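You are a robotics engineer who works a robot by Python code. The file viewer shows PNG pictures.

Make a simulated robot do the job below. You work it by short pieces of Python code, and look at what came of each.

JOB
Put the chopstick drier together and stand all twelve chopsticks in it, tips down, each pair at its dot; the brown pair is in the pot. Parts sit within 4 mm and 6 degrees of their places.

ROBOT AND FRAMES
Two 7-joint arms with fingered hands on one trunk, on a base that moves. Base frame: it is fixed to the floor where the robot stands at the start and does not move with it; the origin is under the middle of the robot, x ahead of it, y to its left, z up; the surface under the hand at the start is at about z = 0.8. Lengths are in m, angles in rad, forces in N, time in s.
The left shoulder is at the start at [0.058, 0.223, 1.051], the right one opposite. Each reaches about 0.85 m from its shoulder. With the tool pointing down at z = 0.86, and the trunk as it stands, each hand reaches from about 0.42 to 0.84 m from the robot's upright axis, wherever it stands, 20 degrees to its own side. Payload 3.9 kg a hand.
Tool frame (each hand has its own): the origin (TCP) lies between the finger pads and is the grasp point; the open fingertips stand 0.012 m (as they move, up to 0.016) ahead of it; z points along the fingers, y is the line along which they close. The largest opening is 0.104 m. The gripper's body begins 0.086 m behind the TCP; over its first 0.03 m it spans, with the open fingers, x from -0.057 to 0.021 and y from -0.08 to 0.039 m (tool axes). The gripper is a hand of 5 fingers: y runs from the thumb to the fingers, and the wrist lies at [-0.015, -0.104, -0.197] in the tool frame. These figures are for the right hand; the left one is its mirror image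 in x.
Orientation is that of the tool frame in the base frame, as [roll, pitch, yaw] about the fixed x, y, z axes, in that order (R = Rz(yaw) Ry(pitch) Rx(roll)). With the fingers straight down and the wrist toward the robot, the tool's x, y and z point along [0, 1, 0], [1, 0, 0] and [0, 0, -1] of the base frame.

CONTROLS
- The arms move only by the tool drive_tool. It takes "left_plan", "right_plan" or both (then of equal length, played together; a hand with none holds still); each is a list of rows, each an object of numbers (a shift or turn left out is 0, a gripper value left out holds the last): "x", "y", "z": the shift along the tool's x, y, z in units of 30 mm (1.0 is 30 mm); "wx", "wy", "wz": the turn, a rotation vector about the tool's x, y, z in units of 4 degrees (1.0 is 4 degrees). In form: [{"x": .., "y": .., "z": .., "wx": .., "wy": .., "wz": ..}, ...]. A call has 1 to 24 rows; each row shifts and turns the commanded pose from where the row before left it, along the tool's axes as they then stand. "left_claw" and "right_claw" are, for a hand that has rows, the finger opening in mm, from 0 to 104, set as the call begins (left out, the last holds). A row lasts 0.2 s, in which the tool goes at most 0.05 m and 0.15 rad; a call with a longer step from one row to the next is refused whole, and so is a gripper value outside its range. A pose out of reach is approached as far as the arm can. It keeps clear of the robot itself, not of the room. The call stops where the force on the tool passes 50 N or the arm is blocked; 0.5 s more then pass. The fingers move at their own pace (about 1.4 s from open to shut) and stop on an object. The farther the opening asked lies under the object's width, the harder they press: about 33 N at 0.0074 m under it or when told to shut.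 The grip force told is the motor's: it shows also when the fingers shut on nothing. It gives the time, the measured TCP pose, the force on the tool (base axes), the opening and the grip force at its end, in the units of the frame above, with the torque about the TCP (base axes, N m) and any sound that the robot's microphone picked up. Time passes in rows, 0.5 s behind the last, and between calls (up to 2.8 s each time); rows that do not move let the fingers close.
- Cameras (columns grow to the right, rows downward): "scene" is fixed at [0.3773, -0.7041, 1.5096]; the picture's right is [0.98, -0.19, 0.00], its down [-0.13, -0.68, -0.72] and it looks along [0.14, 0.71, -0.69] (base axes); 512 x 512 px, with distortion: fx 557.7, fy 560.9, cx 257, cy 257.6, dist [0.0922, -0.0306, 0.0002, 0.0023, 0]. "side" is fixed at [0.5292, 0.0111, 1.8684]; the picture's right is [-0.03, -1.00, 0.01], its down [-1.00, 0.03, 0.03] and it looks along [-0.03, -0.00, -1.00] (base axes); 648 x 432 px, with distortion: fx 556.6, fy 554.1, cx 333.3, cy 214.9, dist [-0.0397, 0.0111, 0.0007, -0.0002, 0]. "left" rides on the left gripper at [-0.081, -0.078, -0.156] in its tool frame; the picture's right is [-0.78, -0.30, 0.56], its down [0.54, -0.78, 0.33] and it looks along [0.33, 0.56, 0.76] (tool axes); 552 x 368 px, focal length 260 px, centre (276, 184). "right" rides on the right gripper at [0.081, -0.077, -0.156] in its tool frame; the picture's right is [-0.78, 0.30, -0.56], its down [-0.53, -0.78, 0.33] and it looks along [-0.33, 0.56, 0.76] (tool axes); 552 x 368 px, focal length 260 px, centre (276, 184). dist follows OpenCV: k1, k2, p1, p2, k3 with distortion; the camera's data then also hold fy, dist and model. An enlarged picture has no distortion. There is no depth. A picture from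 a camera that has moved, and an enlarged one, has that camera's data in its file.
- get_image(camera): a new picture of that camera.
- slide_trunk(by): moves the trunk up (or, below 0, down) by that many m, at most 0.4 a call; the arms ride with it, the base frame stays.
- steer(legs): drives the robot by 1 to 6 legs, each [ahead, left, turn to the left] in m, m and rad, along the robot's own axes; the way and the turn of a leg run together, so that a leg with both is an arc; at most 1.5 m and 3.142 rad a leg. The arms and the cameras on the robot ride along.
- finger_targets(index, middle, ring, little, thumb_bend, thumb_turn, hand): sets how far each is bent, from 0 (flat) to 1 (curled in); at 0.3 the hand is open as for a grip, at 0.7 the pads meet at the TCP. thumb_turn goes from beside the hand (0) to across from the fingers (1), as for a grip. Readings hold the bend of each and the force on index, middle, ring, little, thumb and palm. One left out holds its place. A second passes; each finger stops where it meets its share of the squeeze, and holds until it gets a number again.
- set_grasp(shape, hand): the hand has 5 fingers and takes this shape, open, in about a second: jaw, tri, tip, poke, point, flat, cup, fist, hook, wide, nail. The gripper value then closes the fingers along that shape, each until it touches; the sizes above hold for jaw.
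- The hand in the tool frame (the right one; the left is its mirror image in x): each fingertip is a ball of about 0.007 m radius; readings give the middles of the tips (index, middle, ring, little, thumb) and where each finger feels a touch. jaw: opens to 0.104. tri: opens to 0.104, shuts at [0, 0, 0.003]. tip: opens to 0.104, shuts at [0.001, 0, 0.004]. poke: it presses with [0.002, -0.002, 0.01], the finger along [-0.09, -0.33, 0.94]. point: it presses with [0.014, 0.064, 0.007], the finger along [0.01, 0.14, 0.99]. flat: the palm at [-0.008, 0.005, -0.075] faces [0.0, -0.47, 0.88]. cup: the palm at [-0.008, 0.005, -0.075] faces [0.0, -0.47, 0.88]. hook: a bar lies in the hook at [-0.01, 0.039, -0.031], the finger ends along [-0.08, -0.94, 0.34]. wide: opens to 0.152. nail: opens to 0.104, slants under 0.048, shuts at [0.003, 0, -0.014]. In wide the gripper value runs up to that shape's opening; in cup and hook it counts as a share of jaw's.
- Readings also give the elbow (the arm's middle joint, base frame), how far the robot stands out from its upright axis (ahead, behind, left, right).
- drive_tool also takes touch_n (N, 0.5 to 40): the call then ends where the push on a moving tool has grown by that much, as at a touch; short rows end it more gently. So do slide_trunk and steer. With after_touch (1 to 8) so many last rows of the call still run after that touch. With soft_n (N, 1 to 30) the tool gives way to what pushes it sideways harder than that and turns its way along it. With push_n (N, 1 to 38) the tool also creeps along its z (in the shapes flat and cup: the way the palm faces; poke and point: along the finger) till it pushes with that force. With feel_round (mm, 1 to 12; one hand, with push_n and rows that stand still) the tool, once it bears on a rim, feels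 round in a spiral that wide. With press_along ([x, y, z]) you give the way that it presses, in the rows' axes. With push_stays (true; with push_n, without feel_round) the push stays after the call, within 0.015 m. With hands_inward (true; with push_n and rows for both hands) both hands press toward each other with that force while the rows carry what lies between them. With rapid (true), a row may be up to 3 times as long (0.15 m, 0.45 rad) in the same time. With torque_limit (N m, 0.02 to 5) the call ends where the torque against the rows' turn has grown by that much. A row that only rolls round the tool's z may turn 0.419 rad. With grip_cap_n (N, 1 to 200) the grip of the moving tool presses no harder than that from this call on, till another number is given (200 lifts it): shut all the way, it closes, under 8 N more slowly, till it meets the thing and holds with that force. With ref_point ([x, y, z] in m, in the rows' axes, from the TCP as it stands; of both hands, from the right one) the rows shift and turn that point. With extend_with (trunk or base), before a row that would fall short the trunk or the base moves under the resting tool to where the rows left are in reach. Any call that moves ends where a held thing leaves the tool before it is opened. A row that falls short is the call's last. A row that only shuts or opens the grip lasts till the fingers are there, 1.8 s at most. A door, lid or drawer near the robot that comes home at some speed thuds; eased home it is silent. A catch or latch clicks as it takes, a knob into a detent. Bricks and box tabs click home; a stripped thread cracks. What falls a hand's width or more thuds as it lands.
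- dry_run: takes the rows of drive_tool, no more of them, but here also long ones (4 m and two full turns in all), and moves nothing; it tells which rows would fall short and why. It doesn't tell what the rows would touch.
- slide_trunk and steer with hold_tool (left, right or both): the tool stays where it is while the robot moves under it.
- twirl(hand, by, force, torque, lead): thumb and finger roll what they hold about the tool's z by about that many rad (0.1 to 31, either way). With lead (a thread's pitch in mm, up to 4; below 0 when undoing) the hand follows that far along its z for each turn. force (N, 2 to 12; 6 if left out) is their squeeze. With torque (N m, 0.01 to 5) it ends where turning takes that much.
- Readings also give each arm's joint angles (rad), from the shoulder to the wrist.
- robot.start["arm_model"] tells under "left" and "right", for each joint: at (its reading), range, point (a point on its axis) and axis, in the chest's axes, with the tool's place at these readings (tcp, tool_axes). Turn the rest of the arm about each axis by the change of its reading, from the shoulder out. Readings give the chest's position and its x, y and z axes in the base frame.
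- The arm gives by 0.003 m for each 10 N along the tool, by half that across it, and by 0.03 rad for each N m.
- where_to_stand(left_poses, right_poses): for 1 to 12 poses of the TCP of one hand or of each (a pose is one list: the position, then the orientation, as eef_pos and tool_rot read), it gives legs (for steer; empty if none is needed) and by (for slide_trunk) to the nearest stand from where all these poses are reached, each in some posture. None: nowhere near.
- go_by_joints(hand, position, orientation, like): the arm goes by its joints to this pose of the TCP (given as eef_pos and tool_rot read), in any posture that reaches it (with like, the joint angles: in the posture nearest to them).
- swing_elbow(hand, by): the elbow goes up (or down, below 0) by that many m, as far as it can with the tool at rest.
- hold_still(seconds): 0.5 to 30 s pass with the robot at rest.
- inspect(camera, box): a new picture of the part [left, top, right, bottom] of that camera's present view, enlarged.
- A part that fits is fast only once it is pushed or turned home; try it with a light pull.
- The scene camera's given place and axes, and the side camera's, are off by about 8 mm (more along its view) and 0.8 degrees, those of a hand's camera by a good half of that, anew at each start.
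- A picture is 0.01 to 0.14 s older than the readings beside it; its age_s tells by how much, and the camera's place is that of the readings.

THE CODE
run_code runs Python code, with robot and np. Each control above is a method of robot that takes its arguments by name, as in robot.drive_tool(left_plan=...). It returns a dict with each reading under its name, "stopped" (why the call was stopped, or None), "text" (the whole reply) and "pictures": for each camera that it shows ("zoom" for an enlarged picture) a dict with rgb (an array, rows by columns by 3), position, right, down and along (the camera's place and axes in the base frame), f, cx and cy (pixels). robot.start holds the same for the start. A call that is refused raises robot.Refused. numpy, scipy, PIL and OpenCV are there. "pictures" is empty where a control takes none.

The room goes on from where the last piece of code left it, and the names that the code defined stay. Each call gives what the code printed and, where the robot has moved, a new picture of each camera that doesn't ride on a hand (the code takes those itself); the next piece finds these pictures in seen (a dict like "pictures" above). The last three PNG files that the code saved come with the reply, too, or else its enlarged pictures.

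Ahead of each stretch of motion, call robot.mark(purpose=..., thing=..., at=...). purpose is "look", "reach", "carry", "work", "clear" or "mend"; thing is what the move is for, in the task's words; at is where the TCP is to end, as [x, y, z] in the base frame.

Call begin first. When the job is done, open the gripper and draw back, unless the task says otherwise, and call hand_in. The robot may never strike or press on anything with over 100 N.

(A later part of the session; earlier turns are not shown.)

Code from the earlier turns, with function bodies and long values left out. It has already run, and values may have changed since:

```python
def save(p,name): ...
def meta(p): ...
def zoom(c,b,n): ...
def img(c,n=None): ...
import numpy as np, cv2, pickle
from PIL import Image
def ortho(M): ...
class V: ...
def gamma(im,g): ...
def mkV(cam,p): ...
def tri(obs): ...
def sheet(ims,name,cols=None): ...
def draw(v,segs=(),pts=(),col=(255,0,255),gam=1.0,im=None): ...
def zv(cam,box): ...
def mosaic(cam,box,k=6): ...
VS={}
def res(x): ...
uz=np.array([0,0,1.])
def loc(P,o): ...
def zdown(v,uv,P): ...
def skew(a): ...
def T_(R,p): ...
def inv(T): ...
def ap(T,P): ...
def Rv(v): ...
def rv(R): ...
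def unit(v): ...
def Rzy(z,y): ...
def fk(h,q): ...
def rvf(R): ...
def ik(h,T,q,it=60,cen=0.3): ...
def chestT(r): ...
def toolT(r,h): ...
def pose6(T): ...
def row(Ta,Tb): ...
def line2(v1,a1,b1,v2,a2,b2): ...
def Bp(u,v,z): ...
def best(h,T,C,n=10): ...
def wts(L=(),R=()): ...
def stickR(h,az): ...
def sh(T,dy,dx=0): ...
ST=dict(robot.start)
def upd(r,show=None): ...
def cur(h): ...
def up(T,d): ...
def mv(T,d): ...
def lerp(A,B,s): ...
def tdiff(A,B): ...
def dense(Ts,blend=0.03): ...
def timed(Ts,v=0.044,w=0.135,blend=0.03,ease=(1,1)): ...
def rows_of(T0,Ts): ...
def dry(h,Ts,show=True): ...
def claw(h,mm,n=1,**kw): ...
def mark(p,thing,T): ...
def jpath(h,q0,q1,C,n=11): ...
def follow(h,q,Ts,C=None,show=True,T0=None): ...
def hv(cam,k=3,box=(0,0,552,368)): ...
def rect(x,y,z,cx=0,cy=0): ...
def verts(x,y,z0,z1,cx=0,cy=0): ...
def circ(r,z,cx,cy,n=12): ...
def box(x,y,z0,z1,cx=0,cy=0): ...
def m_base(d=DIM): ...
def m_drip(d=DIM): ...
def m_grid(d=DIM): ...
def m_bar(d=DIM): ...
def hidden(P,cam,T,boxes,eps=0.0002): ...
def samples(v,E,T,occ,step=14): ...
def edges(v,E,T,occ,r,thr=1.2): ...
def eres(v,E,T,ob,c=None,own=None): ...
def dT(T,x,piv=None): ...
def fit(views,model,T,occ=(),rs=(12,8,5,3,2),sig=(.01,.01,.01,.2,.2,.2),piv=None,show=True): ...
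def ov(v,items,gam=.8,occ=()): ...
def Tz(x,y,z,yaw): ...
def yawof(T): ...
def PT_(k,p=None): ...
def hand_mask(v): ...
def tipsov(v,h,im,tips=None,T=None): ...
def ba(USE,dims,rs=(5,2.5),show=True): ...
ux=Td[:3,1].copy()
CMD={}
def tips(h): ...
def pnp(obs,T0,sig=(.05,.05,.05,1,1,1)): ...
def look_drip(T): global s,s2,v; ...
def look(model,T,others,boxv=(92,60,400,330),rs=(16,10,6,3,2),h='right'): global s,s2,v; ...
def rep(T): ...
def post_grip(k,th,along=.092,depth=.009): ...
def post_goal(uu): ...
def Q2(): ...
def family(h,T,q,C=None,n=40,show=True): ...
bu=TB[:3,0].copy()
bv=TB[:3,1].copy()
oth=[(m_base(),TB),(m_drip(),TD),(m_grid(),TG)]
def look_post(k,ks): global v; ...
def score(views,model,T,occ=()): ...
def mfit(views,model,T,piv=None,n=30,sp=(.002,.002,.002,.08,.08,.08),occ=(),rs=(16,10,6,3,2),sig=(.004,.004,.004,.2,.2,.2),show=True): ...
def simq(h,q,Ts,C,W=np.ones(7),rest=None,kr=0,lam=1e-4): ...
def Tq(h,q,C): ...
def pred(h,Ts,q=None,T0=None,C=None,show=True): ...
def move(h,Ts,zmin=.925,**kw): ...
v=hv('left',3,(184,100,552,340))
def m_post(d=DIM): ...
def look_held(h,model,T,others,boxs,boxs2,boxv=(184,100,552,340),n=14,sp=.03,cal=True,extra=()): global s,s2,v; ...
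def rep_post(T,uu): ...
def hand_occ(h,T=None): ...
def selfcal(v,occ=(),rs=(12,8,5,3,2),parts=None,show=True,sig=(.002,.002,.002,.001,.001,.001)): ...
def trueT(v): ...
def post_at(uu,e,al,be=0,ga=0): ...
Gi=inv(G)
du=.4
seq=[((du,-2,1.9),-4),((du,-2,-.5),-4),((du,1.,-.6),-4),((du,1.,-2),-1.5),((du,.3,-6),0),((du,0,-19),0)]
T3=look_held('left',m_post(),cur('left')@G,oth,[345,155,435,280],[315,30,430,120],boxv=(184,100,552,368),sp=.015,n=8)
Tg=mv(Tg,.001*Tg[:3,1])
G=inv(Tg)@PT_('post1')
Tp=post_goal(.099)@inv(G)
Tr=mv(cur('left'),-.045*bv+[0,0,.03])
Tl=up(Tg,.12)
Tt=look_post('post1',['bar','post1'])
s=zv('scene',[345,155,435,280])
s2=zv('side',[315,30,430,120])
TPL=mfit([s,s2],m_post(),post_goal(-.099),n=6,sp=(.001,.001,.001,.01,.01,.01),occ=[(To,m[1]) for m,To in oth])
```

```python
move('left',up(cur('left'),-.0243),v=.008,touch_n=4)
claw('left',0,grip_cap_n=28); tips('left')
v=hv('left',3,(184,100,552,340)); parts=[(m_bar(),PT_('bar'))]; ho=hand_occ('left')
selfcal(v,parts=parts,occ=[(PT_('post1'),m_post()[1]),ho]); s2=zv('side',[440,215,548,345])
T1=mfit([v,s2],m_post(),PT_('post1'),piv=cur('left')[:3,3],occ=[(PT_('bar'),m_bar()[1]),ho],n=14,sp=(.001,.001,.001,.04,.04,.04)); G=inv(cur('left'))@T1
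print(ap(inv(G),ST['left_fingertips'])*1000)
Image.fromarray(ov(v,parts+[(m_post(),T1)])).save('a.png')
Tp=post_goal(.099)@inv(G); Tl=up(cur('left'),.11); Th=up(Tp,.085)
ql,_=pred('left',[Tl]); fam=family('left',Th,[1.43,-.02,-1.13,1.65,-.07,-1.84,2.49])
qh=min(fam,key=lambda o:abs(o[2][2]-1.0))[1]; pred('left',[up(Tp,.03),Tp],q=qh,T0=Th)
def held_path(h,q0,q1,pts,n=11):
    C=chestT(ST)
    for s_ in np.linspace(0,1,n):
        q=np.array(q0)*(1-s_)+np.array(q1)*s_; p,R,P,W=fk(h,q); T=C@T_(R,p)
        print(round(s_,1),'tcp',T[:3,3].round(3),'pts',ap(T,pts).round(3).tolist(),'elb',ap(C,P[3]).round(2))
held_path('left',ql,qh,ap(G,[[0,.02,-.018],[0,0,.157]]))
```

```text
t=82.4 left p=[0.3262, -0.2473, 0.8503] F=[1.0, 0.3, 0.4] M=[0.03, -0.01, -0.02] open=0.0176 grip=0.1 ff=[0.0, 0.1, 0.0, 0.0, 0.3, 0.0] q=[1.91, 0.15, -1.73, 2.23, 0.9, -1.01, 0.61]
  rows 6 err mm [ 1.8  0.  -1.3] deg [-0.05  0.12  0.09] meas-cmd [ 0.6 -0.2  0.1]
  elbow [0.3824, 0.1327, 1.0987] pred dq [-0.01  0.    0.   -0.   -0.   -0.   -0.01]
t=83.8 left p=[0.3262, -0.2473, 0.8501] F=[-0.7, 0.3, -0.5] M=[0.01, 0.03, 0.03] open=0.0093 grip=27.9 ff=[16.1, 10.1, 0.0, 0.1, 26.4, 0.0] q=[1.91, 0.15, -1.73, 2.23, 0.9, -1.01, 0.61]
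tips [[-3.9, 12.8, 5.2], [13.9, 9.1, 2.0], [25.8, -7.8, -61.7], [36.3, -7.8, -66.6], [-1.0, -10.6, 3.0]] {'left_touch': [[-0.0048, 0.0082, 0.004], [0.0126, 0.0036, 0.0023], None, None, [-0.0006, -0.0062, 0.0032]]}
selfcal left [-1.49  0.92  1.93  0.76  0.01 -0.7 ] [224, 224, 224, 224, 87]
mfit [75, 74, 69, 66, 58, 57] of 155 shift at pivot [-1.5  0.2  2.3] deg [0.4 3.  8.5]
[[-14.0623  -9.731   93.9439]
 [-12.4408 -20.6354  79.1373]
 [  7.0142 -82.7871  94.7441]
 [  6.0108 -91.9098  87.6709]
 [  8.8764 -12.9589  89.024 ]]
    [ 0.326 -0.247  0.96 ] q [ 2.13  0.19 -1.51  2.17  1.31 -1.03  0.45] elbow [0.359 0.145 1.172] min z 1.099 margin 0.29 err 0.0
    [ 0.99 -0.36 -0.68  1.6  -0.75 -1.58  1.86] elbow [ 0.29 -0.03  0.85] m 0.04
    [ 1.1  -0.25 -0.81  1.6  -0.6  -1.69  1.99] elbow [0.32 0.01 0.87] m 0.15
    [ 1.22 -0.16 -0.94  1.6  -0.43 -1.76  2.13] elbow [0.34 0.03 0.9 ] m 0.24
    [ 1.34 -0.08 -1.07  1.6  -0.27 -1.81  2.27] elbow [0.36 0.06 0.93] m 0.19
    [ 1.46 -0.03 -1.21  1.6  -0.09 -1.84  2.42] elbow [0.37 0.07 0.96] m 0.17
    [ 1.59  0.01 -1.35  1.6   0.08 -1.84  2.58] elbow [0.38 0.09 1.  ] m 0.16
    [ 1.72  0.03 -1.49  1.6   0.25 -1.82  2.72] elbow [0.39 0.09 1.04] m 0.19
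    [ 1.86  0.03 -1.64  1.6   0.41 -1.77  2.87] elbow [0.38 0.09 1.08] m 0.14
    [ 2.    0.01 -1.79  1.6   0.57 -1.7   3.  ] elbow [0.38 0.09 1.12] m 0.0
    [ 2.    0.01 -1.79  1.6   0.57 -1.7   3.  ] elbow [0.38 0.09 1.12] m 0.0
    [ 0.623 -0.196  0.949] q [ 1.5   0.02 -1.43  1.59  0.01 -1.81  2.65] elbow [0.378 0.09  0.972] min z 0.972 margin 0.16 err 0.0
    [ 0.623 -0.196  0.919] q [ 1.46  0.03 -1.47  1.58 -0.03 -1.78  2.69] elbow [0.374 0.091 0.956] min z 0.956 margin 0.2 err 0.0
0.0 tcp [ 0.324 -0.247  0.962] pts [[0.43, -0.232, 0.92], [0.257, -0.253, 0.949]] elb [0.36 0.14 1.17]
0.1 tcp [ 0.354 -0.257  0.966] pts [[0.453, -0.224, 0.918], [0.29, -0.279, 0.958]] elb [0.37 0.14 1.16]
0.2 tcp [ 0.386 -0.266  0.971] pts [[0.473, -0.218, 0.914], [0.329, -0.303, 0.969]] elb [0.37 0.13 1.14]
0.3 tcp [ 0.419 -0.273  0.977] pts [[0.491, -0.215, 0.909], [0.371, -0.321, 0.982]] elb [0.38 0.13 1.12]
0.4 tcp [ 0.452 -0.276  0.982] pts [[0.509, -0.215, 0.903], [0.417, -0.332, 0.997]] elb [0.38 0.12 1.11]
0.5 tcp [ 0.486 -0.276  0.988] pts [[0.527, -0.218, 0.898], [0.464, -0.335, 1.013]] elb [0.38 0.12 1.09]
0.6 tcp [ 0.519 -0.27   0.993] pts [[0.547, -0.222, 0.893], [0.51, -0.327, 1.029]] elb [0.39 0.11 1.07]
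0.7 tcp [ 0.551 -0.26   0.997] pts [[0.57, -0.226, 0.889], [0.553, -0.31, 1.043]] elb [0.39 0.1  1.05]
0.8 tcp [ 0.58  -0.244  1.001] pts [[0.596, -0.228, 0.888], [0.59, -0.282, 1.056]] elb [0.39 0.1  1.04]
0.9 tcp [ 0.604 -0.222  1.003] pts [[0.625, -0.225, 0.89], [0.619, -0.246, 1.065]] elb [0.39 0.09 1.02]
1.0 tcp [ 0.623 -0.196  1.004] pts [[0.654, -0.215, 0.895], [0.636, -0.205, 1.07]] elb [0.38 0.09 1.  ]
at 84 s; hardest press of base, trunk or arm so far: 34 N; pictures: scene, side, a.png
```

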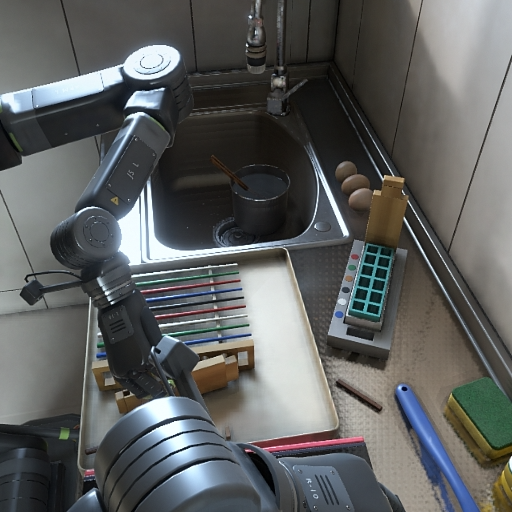

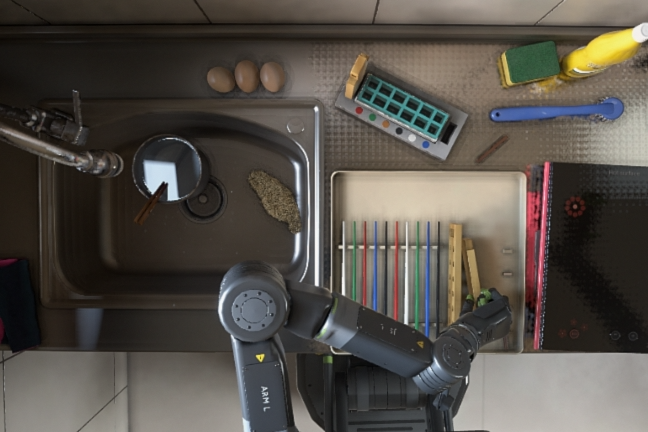

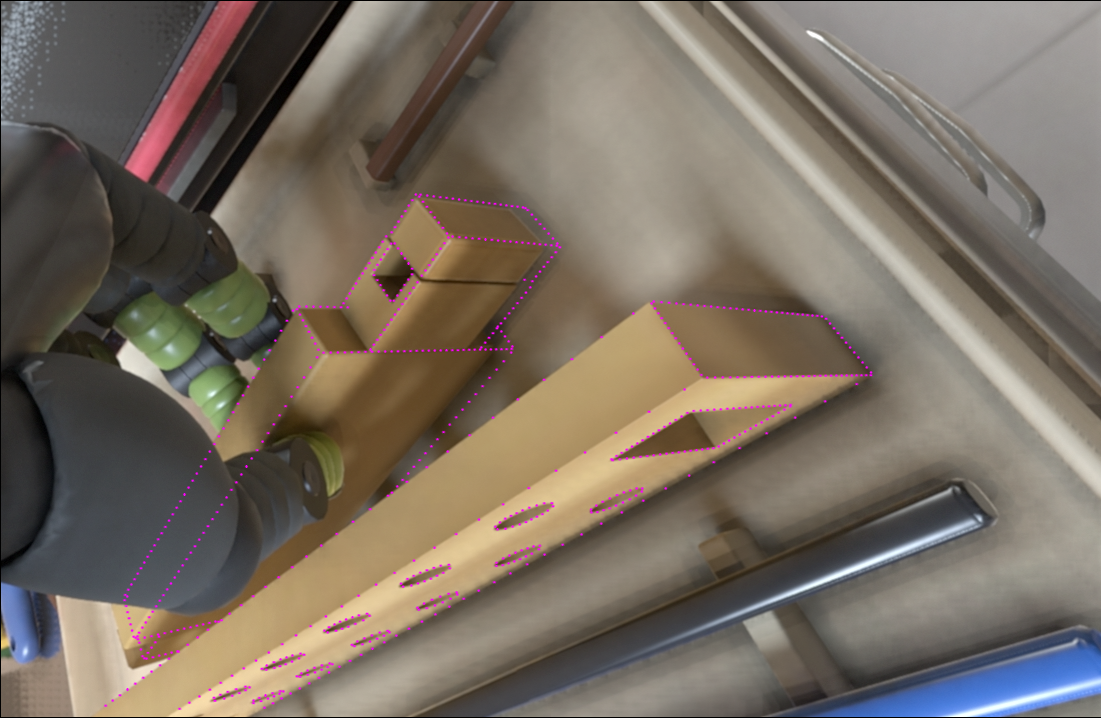

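```python
mark('carry','post',Tp)
T0=cur('left')
move('left',[dT(T0,np.array([0,-.001,.02,0,0,-.09])),dT(T0,np.array([0,-.004,.11,0,0,-.1]))],blend=.015)
tips('left')
v=hv('left',3,(184,100,552,340)); ho=hand_occ('left'); s2=zv('side',[440,215,548,350]); s=zv('scene',[90,280,260,420])
T1=mfit([v,s2],m_post(),cur('left')@G,piv=cur('left')[:3,3],occ=[ho],n=24,sp=(.002,.002,.002,.08,.08,.08)); G=inv(cur('left'))@T1
print(ap(inv(G),ST['left_fingertips'])*1000)
Image.fromarray(ov(v,[(m_post(),T1)])).save('a.png'); sheet([ov(s,[(m_post(),T1)]),ov(s2,[(m_post(),T1)])],'b')
Tp=post_goal(.099)@inv(G); Th=up(Tp,.085); print(Tp)
fam=family('left',Th,[1.43,-.02,-1.13,1.65,-.07,-1.84,2.49],show=False)
qh=min(fam,key=lambda o:abs(o[2][2]-1.0))[1]; pred('left',[up(Tp,.03),Tp],q=qh,T0=Th)
held_path('left',ST['left_joint angles'],qh,ap(G,[[0,.02,-.018],[0,0,.157]]),6)
```

```text
t=85.5 left p=[0.3263, -0.2519, 0.9601] F=[0.0, -0.3, -0.4] M=[-0.03, 0.03, -0.01] open=0.0085 grip=27.9 ff=[13.8, 13.5, 0.1, 0.0, 27.3, 0.1] q=[2.14, 0.21, -1.53, 2.14, 1.38, -0.94, 0.31]
  rows 6 err mm [ 0.1 -0.6  0. ] deg [0.13 0.21 0.05] meas-cmd [ 0.1 -0.6  0. ]
  elbow [0.3568, 0.1535, 1.1719] pred dq [ 0.   -0.   -0.   -0.01  0.01  0.   -0.  ]
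tips [[-3.9, 12.8, 5.2], [12.3, 10.2, 3.5], [24.9, -4.2, -64.8], [37.3, -5.6, -70.2], [0.1, -10.7, 1.8]] {'left_touch': [[-0.0039, 0.0082, 0.0039], [0.0116, 0.0072, 0.0026], None, None, [0.0009, -0.0062, 0.003]]}
mfit [131, 131, 131, 131, 131, 131] of 180 shift at pivot [ 3.8 -2.6 -2.7] deg [-0.2 -0.2 -2.5]
[[-11.6154 -12.2467  97.434 ]
 [-10.3673 -21.0306  83.5281]
 [  6.0325 -87.688  101.3844]
 [  6.5911 -98.0755  92.6285]
 [ 11.5767 -17.0274  93.066 ]]
[[-0.3522  0.474   0.807   0.6194]
 [ 0.2916  0.8749 -0.3867 -0.1974]
 [-0.8893  0.0991 -0.4464  0.9228]
 [ 0.      0.      0.      1.    ]]
    [ 0.619 -0.197  0.953] q [ 1.5   0.02 -1.4   1.61  0.03 -1.81  2.66] elbow [0.378 0.09  0.97 ] min z 0.97 margin 0.16 err 0.0
    [ 0.619 -0.197  0.923] q [ 1.45  0.03 -1.44  1.6  -0.01 -1.79  2.7 ] elbow [0.373 0.092 0.955] min z 0.955 margin 0.19 err 0.0
0.0 tcp [ 0.324 -0.251  0.962] pts [[0.435, -0.254, 0.917], [0.261, -0.25, 0.946]] elb [0.36 0.15 1.17]
0.2 tcp [ 0.384 -0.268  0.969] pts [[0.482, -0.231, 0.911], [0.327, -0.298, 0.962]] elb [0.37 0.14 1.14]
0.4 tcp [ 0.449 -0.278  0.979] pts [[0.517, -0.22, 0.9], [0.412, -0.33, 0.988]] elb [0.38 0.12 1.11]
0.6 tcp [ 0.515 -0.273  0.991] pts [[0.552, -0.222, 0.889], [0.505, -0.33, 1.021]] elb [0.39 0.11 1.07]
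0.8 tcp [ 0.576 -0.247  1.002] pts [[0.597, -0.227, 0.886], [0.588, -0.286, 1.052]] elb [0.39 0.1  1.04]
1.0 tcp [ 0.619 -0.197  1.008] pts [[0.654, -0.215, 0.895], [0.636, -0.205, 1.07]] elb [0.38 0.09 1.  ]
at 86 s; hardest press of base, trunk or arm so far: 34 N; pictures: scene, side, a.png, b.png
```

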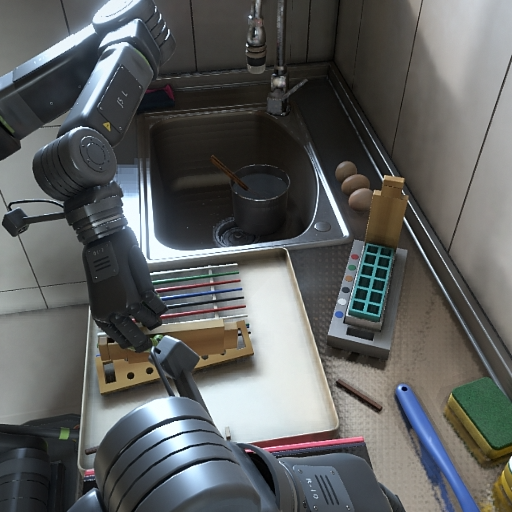

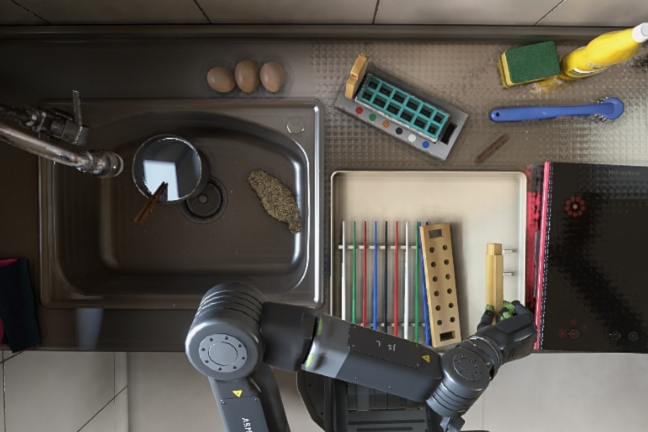

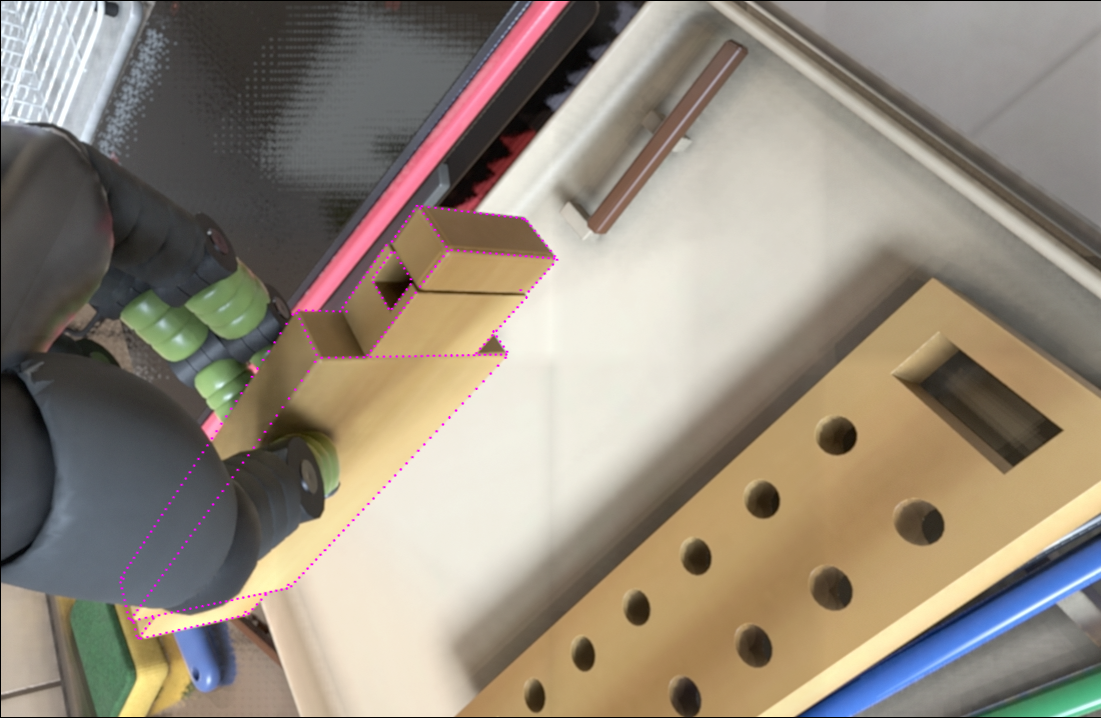

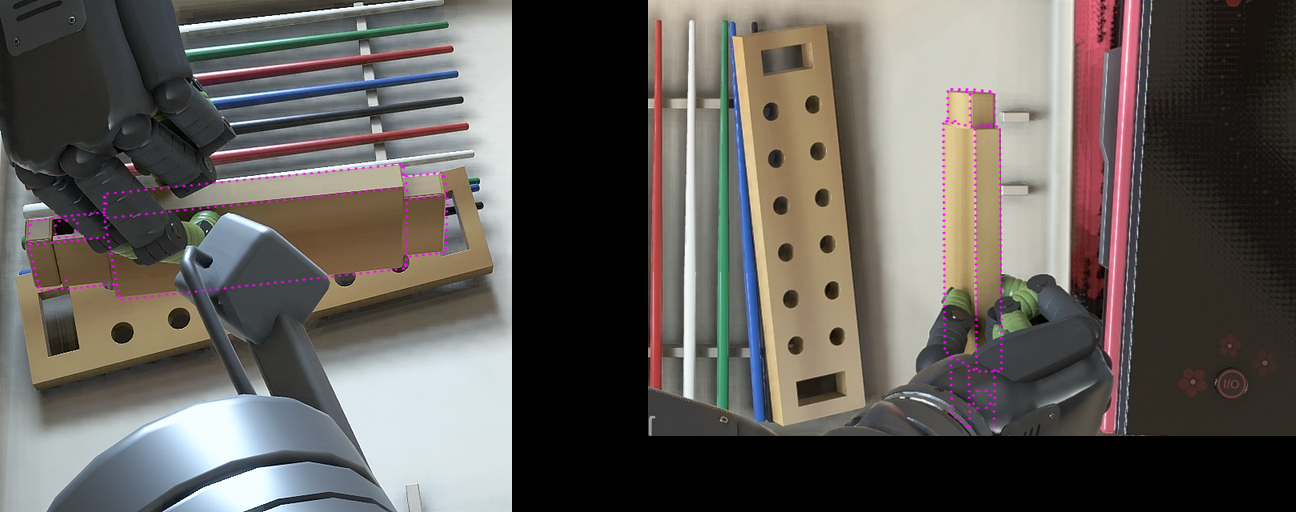

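```python
def goj(h,T,q):
    p6=pose6(T); r=upd(robot.go_by_joints(hand=h,position=p6[:3],orientation=p6[3:],like=[float(x) for x in q]),h); CMD[h]=T.copy()
    print('  elbow',ST[h+'_elbow'],'dq',(np.array(ST[h+'_joint angles'])-q).round(2),'err',((cur(h)[:3,3]-T[:3,3])*1000).round(1)); return r
mark('carry','post',Tp)
goj('left',Th,qh)
move('left',up(Tp,.04),v=.02)
tips('left')
BS=[315,225,435,375]; BS2=[400,75,510,175]
T2=look_held('left',m_post(),cur('left')@G,oth+[(m_post(),TPL)],BS,BS2,boxv=(184,100,552,368),sp=.03,n=12); rep_post(T2,.099)
```

```text
t=88.9 left p=[0.6199, -0.1967, 1.0084] F=[-0.1, 0.2, -0.3] M=[0.0, 0.03, -0.03] open=0.0063 grip=28.3 ff=[8.7, 16.8, 0.0, 0.0, 25.9, 0.0] q=[1.53, -0.0, -1.26, 1.62, 0.02, -1.86, 2.52]
  elbow [0.3826, 0.0826, 0.9848] dq [-0.06 -0.01  0.06  0.01 -0.07 -0.01 -0.07] err [0.5 0.7 0.6]
t=90.4 left p=[0.6191, -0.1974, 0.9628] F=[0.7, 0.0, 0.4] M=[0.01, -0.02, 0.01] open=0.0071 grip=28.4 ff=[23.7, 6.7, 0.1, 0.0, 29.9, 0.1] q=[1.44, 0.01, -1.31, 1.62, -0.05, -1.83, 2.57]
  rows 5 err mm [-0.3 -0.   0. ] deg [ 0.21 -0.04 -0.1 ] meas-cmd [0.1 0.7 0.6]
  elbow [0.3737, 0.084, 0.9556] pred dq [-0.01 -0.    0.01  0.   -0.02  0.   -0.02]
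tips [[-5.2, 14.3, 4.8], [10.0, 4.3, -0.2], [24.9, -4.2, -64.8], [37.3, -5.6, -70.2], [-14.4, -7.4, 1.4]] {'left_touch': [[-0.0082, 0.011, 0.0038], [0.0068, 0.0002, -0.001], None, None, [-0.0121, -0.0025, 0.0022]]}
selfcal left [ 2.24  0.04  0.52 -0.07 -1.69  0.13] [37, 36, 36, 36, 36]
mfit [67, 66, 65, 65, 64, 63] of 307 shift at pivot [-1.  -3.  -6.1] deg [3.1 0.3 0. ]
tenon end [-2.3 -3.3 15.6] deg [-1.79  2.83 -0.06]
at 90 s; hardest press of base, trunk or arm so far: 34 N; pictures: scene, side, a.png, b.png
```

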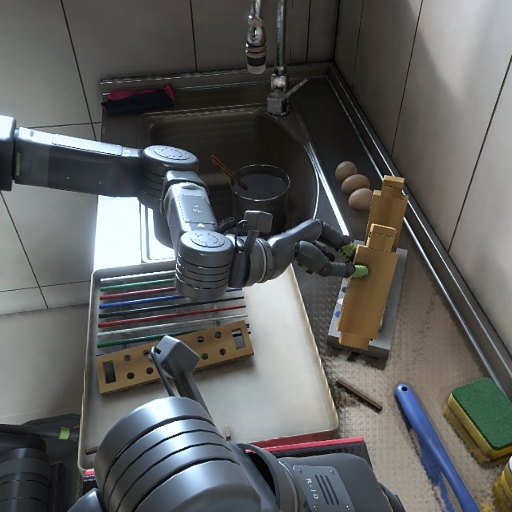

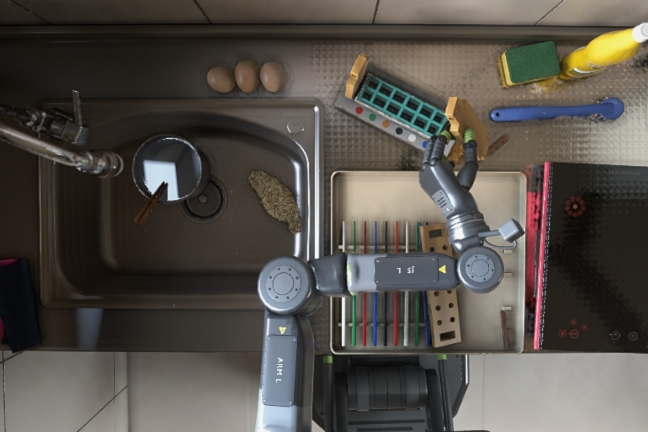

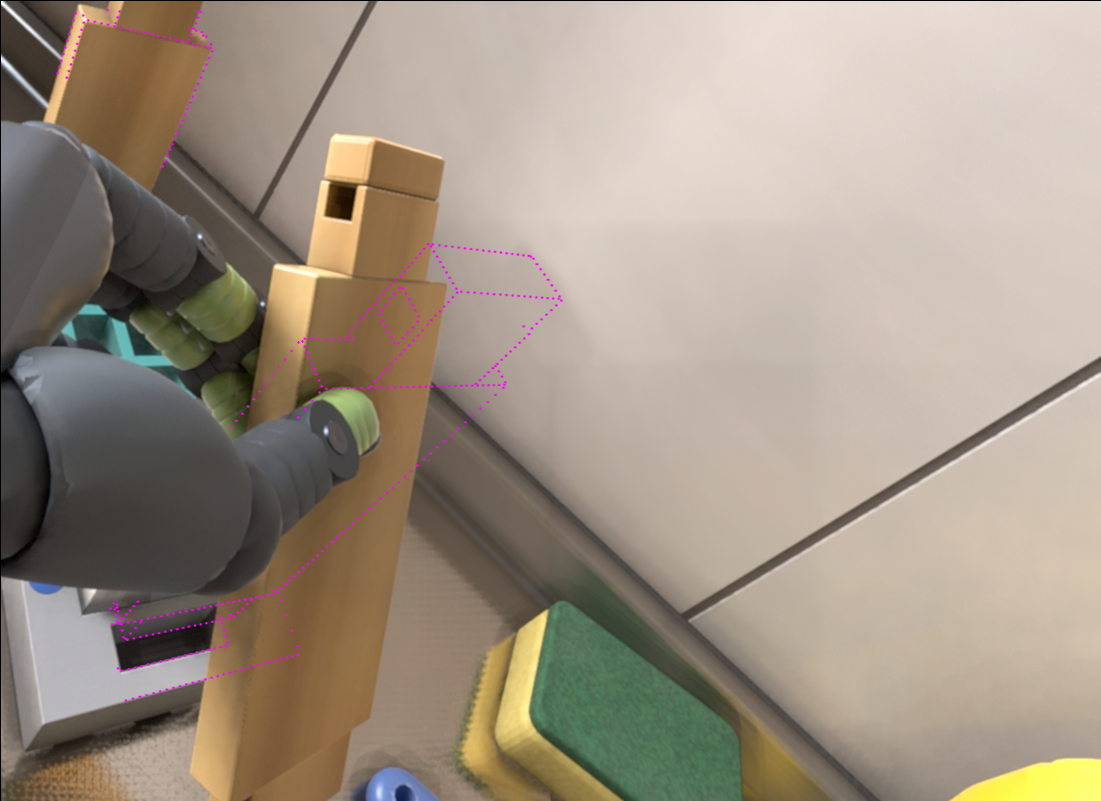

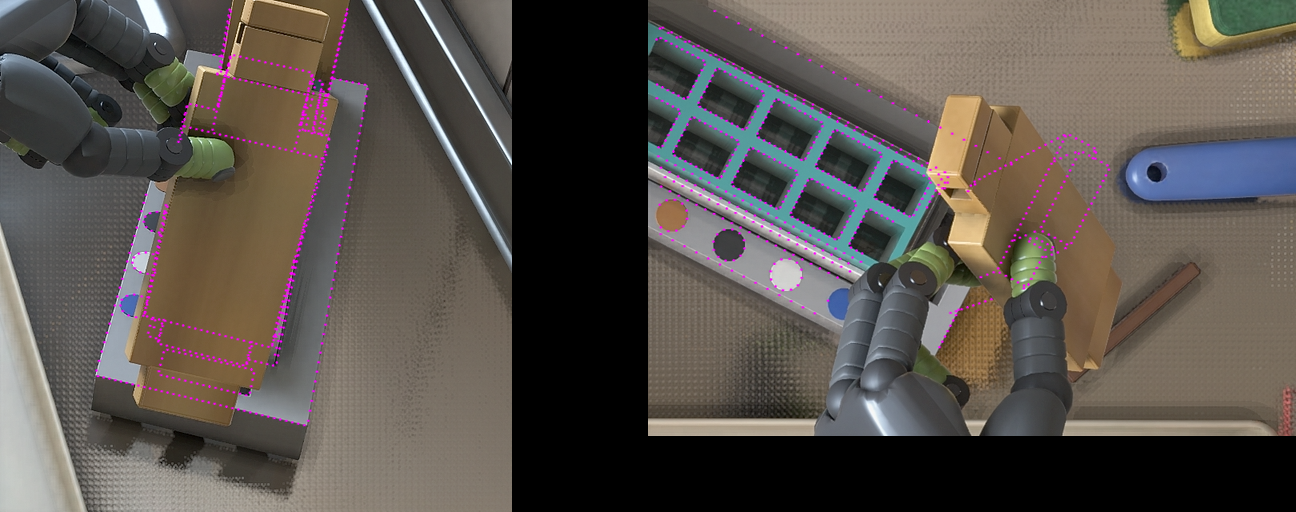

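```python
Tc=cur('left'); Tguess=Tc@T_(Rv([0,0,-.5]),[-.005,0.003,0])@G
v=hv('left',3,(184,100,552,368)); s=zv('scene',[315,210,435,360]); s2=zv('side',BS2); ho=hand_occ('left'); oth2=oth+[(m_post(),TPL)]
T2=mfit([s,s2],m_post(),Tguess,piv=Tc[:3,3],n=40,sp=(.004,.004,.004,.1,.1,.1),occ=[(To,m[1]) for m,To in oth2]); rep_post(T2,.099)
selfcal(v,[(T2,m_post()[1]),ho],parts=oth2)
T2=mfit([v,s,s2],m_post(),T2,piv=Tc[:3,3],n=8,sp=(.001,.001,.001,.02,.02,.02),occ=[(To,m[1]) for m,To in oth2]); rep_post(T2,.099)
G=inv(Tc)@T2; print(ap(inv(G),ST['left_fingertips'])*1000)
it=[(m_post(),T2)]; Image.fromarray(ov(v,it)).save('a.png'); sheet([ov(s,it),ov(s2,it)],'b')
Tp=post_goal(.099)@inv(G); print(Tp); pred('left',[up(Tp,.045),Tp]); dry('left',[up(Tp,.045),Tp])
```

```text
mfit [143, 143, 142, 142, 142, 142] of 237 shift at pivot [-2.1 -1.3  2.3] deg [-6.6 12.8  0. ]
tenon end [63.3 -5.5 46.4] deg [ -8.04 -36.29  14.7 ]
selfcal left [ 2.29  0.05  0.56 -0.09 -1.74  0.22] [41, 41, 41, 41, 24]
mfit [241, 241, 241, 241, 241, 241] of 421 shift at pivot [ 0.1 -0.2 -0.4] deg [-0.3 -0.5 -0.6]
tenon end [63.6 -5.1 46.2] deg [ -7.66 -36.35  13.9 ]
[[ -8.5663 -11.2096 101.6055]
 [-11.7122 -21.2746  85.9582]
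 [-12.4652 -88.06    88.5197]
 [-19.7979 -96.4444  80.7214]
 [ 13.5592 -15.7466  94.0579]]
[[ 0.1211  0.4842  0.8665  0.62  ]
 [ 0.7266  0.5515 -0.4098 -0.1947]
 [-0.6763  0.6792 -0.285   0.9175]
 [ 0.      0.      0.      1.    ]]
    [ 0.62  -0.195  0.963] q [ 1.55  0.18 -1.7   1.72 -0.4  -1.6   2.46] elbow [0.378 0.14  0.982] min z 0.955 margin 0.18 err 0.0
    [ 0.62  -0.195  0.918] q [ 1.48  0.16 -1.76  1.66 -0.47 -1.59  2.53] elbow [0.373 0.135 0.959] min z 0.959 margin 0.41 err 0.0
dry: every row is in reach
at 90 s; hardest press of base, trunk or arm so far: 34 N; pictures: scene, side, a.png, b.png
```

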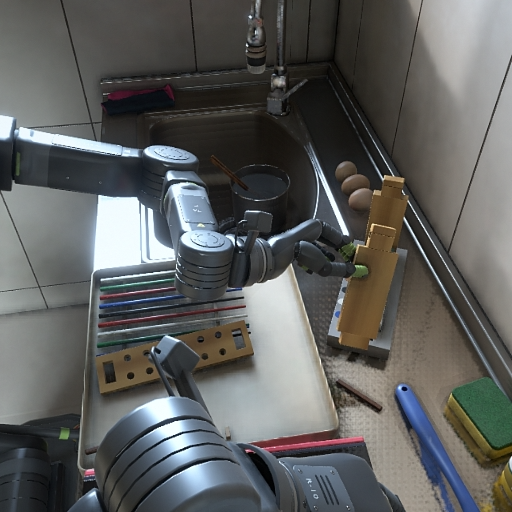

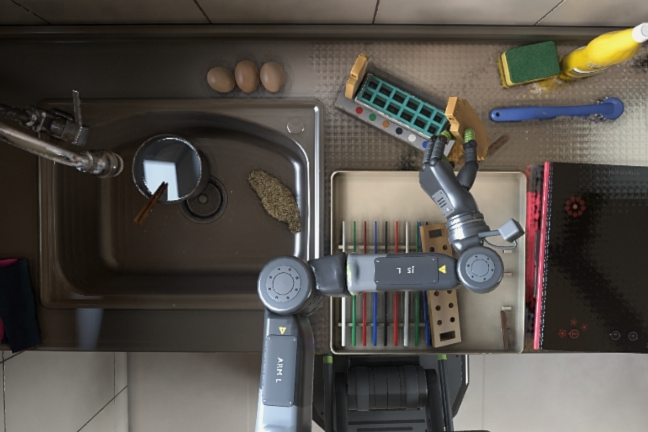

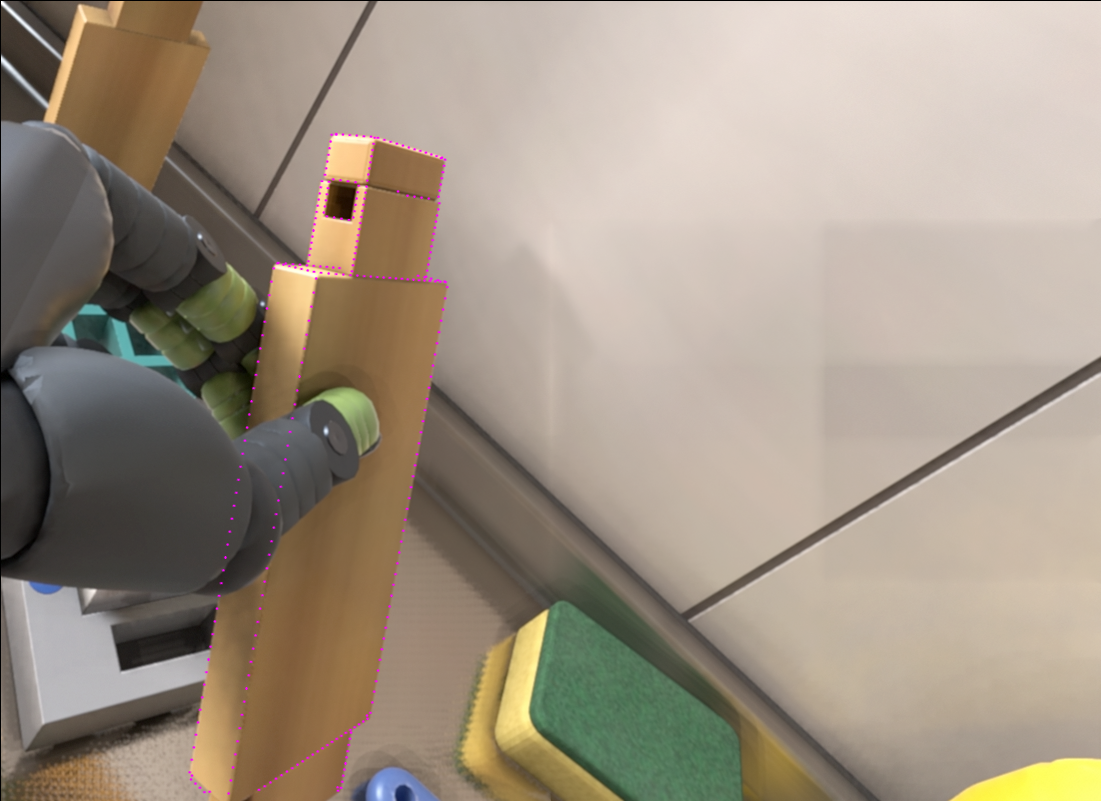

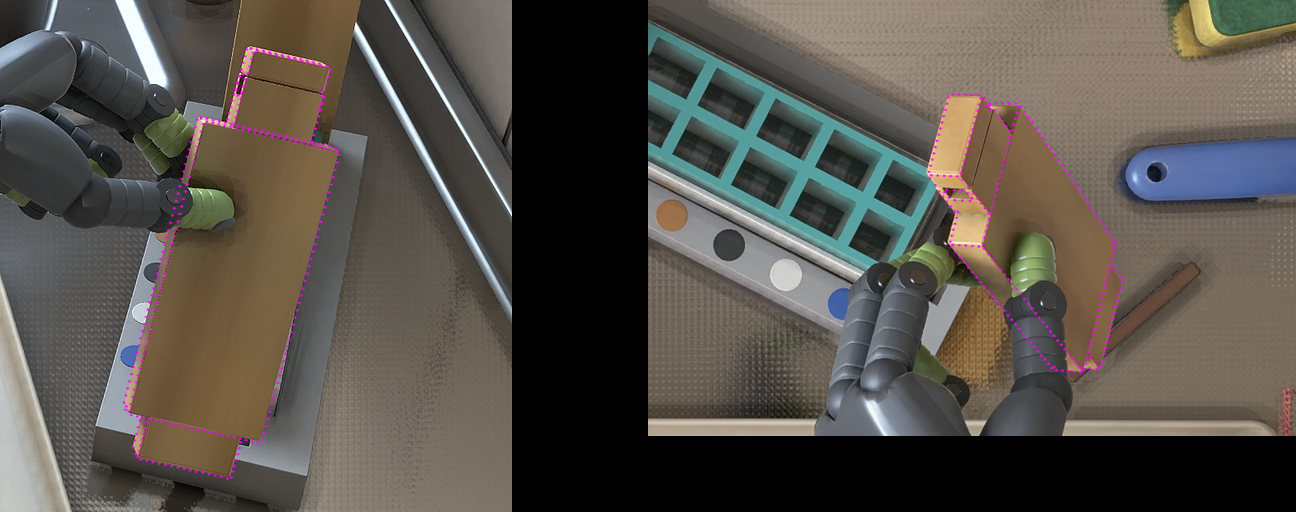

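```python
def joints_w(h,q=None,T=None):
    q=ST[h+'_joint angles'] if q is None else q; p,R,P,W=fk(h,q); C=(cur(h) if T is None else T)@inv(T_(R,p)); return ap(C,P),W@C[:3,:3].T
def cyl(c,a,r,l0,l1,n=24):
    e1=unit(np.cross(a,[.3,.5,.8])); e2=np.cross(a,e1); E=[]
    for l in (l0,l1):
        P=[c+a*l+r*(np.cos(t)*e1+np.sin(t)*e2) for t in np.linspace(0,2*np.pi,n+1)]; E+=list(zip(P[:-1],P[1:]))
    return E
P,W=joints_w('left'); print(P[5],W[5],P[3],W[3])
a=zv('scene',[110,130,290,310]); b=zv('side',[250,190,530,370])
E=cyl(P[5],W[5],.04,-.045,.045)+cyl(P[3],W[3],.045,-.06,.06)
sheet([draw(a,E,gam=.7),draw(b,E,gam=.7)],'a')
a=zv('scene',[85,290,265,420]); b=zv('side',[400,210,508,355])
Rb=np.array([unit([1,.09,0]),unit([-.09,1,0]),uz]).T
TA=mfit([a,b],m_bar(),T_(Rv(.1*ux)@Rb,[.352,-.184,.822]),n=30,sp=(.004,.004,.003,.08,.03,.02),occ=[hand_occ('left')],sig=(.01,.01,.01,.2,.2,.2)); print(TA)
sheet([ov(a,[(m_bar(),TA)]),ov(b,[(m_bar(),TA)])],'b')
for dz in (0,.01):
    q,_=pred('left',[up(Tp,.045),up(Tp,dz)],show=False); P,W=joints_w('left',q,up(Tp,dz)); pts=np.array(cyl(P[5],W[5],.04,-.045,.045))[:,0]
    print(dz,'wrist',P[5],W[5],'lowest',pts[pts[:,2].argmin()],'above bar',ap(inv(TA),pts)[:,2].min()-.006)
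```

```text
[ 0.405  -0.2079  1.0269] [-0.2373 -0.2576 -0.9367] [0.3754 0.085  0.9548] [-0.2846 -0.2559 -0.9239]
mfit [289, 289, 289, 289, 289, 289] of 381 shift at pivot [-2.  -1.9 -0.4] deg [12.9  0.2  0.3]
[[ 0.9956 -0.0934  0.0019  0.35  ]
 [ 0.0891  0.9436 -0.3188 -0.1859]
 [ 0.028   0.3176  0.9478  0.8216]
 [ 0.      0.      0.      1.    ]]
0 wrist [ 0.4004 -0.1604  0.8926] [ 0.1766  0.1998 -0.9638] lowest [ 0.3793 -0.1768  0.8386] above bar 0.000779422016558012
0.01 wrist [ 0.4004 -0.1604  0.9026] [ 0.1772  0.1841 -0.9668] lowest [ 0.379  -0.1774  0.8489] above bar 0.009991566770060306
at 90 s; hardest press of base, trunk or arm so far: 34 N; pictures: a.png, b.png
```

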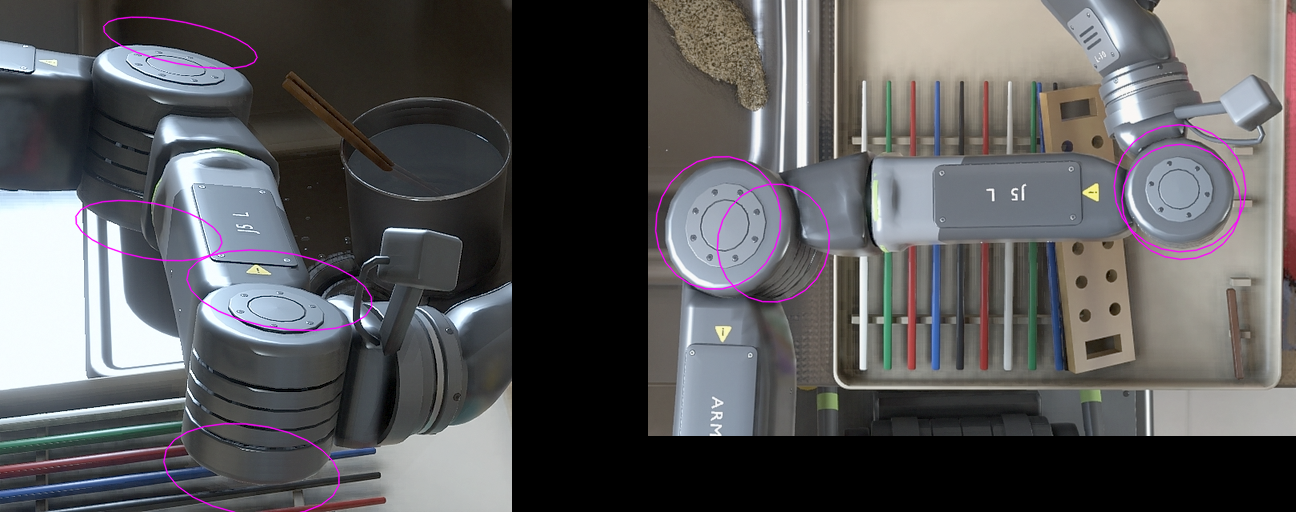

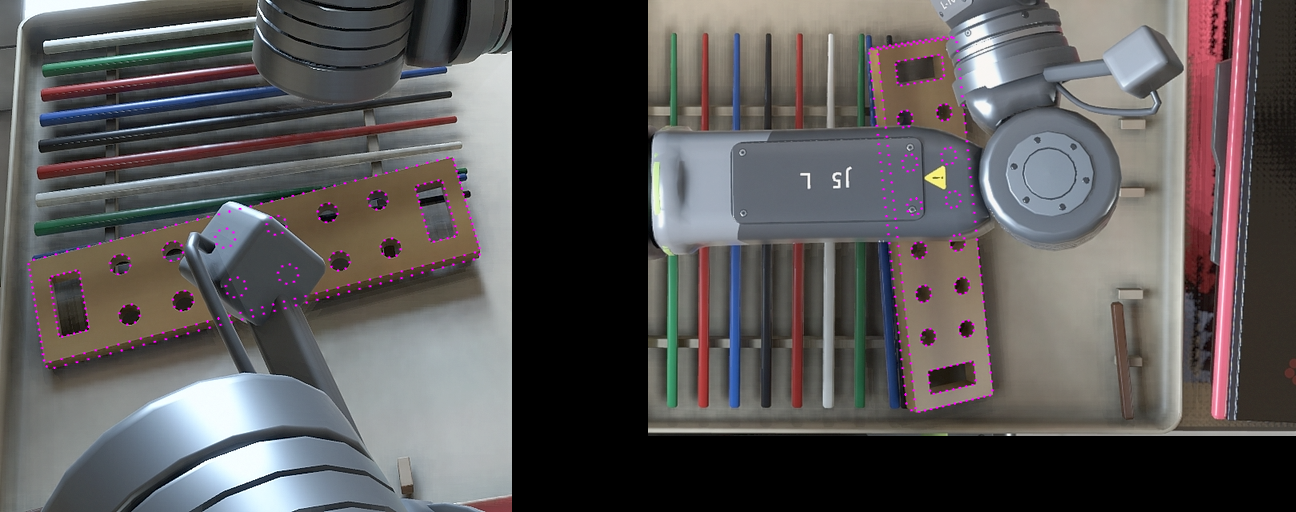

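```python
mark('mend','post',up(Tp,.04))
move('left',mv(Tp,.003*bu+[0,0,.04]),w=.11,ref='cmd')
tips('left')
BS=[315,230,435,375]
T3=look_held('left',m_post(),cur('left')@G,oth2,BS,BS2,boxv=(184,100,552,368),sp=.04,n=16); rep_post(T3,.099)
```

```text
t=93.0 left p=[0.6206, -0.1965, 0.9577] F=[1.2, -0.1, -1.2] M=[0.01, 0.04, 0.04] open=0.006 grip=27.7 ff=[11.5, 15.7, 0.0, 0.1, 27.9, 0.0] q=[1.55, 0.17, -1.71, 1.71, -0.4, -1.61, 2.46]
  rows 10 err mm [2.  0.8 0.2] deg [-0.01 -0.    0.14] meas-cmd [2.  0.8 0.2]
  elbow [0.3787, 0.1399, 0.9826] pred dq [ 0.01  0.   -0.    0.    0.01 -0.01 -0.  ]
tips [[-11.4, 6.7, 2.9], [8.0, 12.7, 4.7], [24.9, -4.2, -64.8], [37.3, -5.6, -70.2], [6.8, -11.0, 2.0]] {'left_touch': [[-0.009, 0.0026, 0.0023], [0.0095, 0.0095, 0.0028], None, None, [0.0062, -0.0073, 0.0011]]}
selfcal left [ 1.16  0.53  0.11  0.27 -0.82  0.5 ] [51, 51, 51, 51, 51]
mfit [86, 77, 76, 75, 75, 71] of 331 shift at pivot [ 2.2  0.7 -4.5] deg [ 5.  -1.5 -0.4]
tenon end [-9.7  0.9 17.6] deg [-1.09  5.07 -0.28]
at 93 s; hardest press of base, trunk or arm so far: 34 N; pictures: scene, side, a.png, b.png
```

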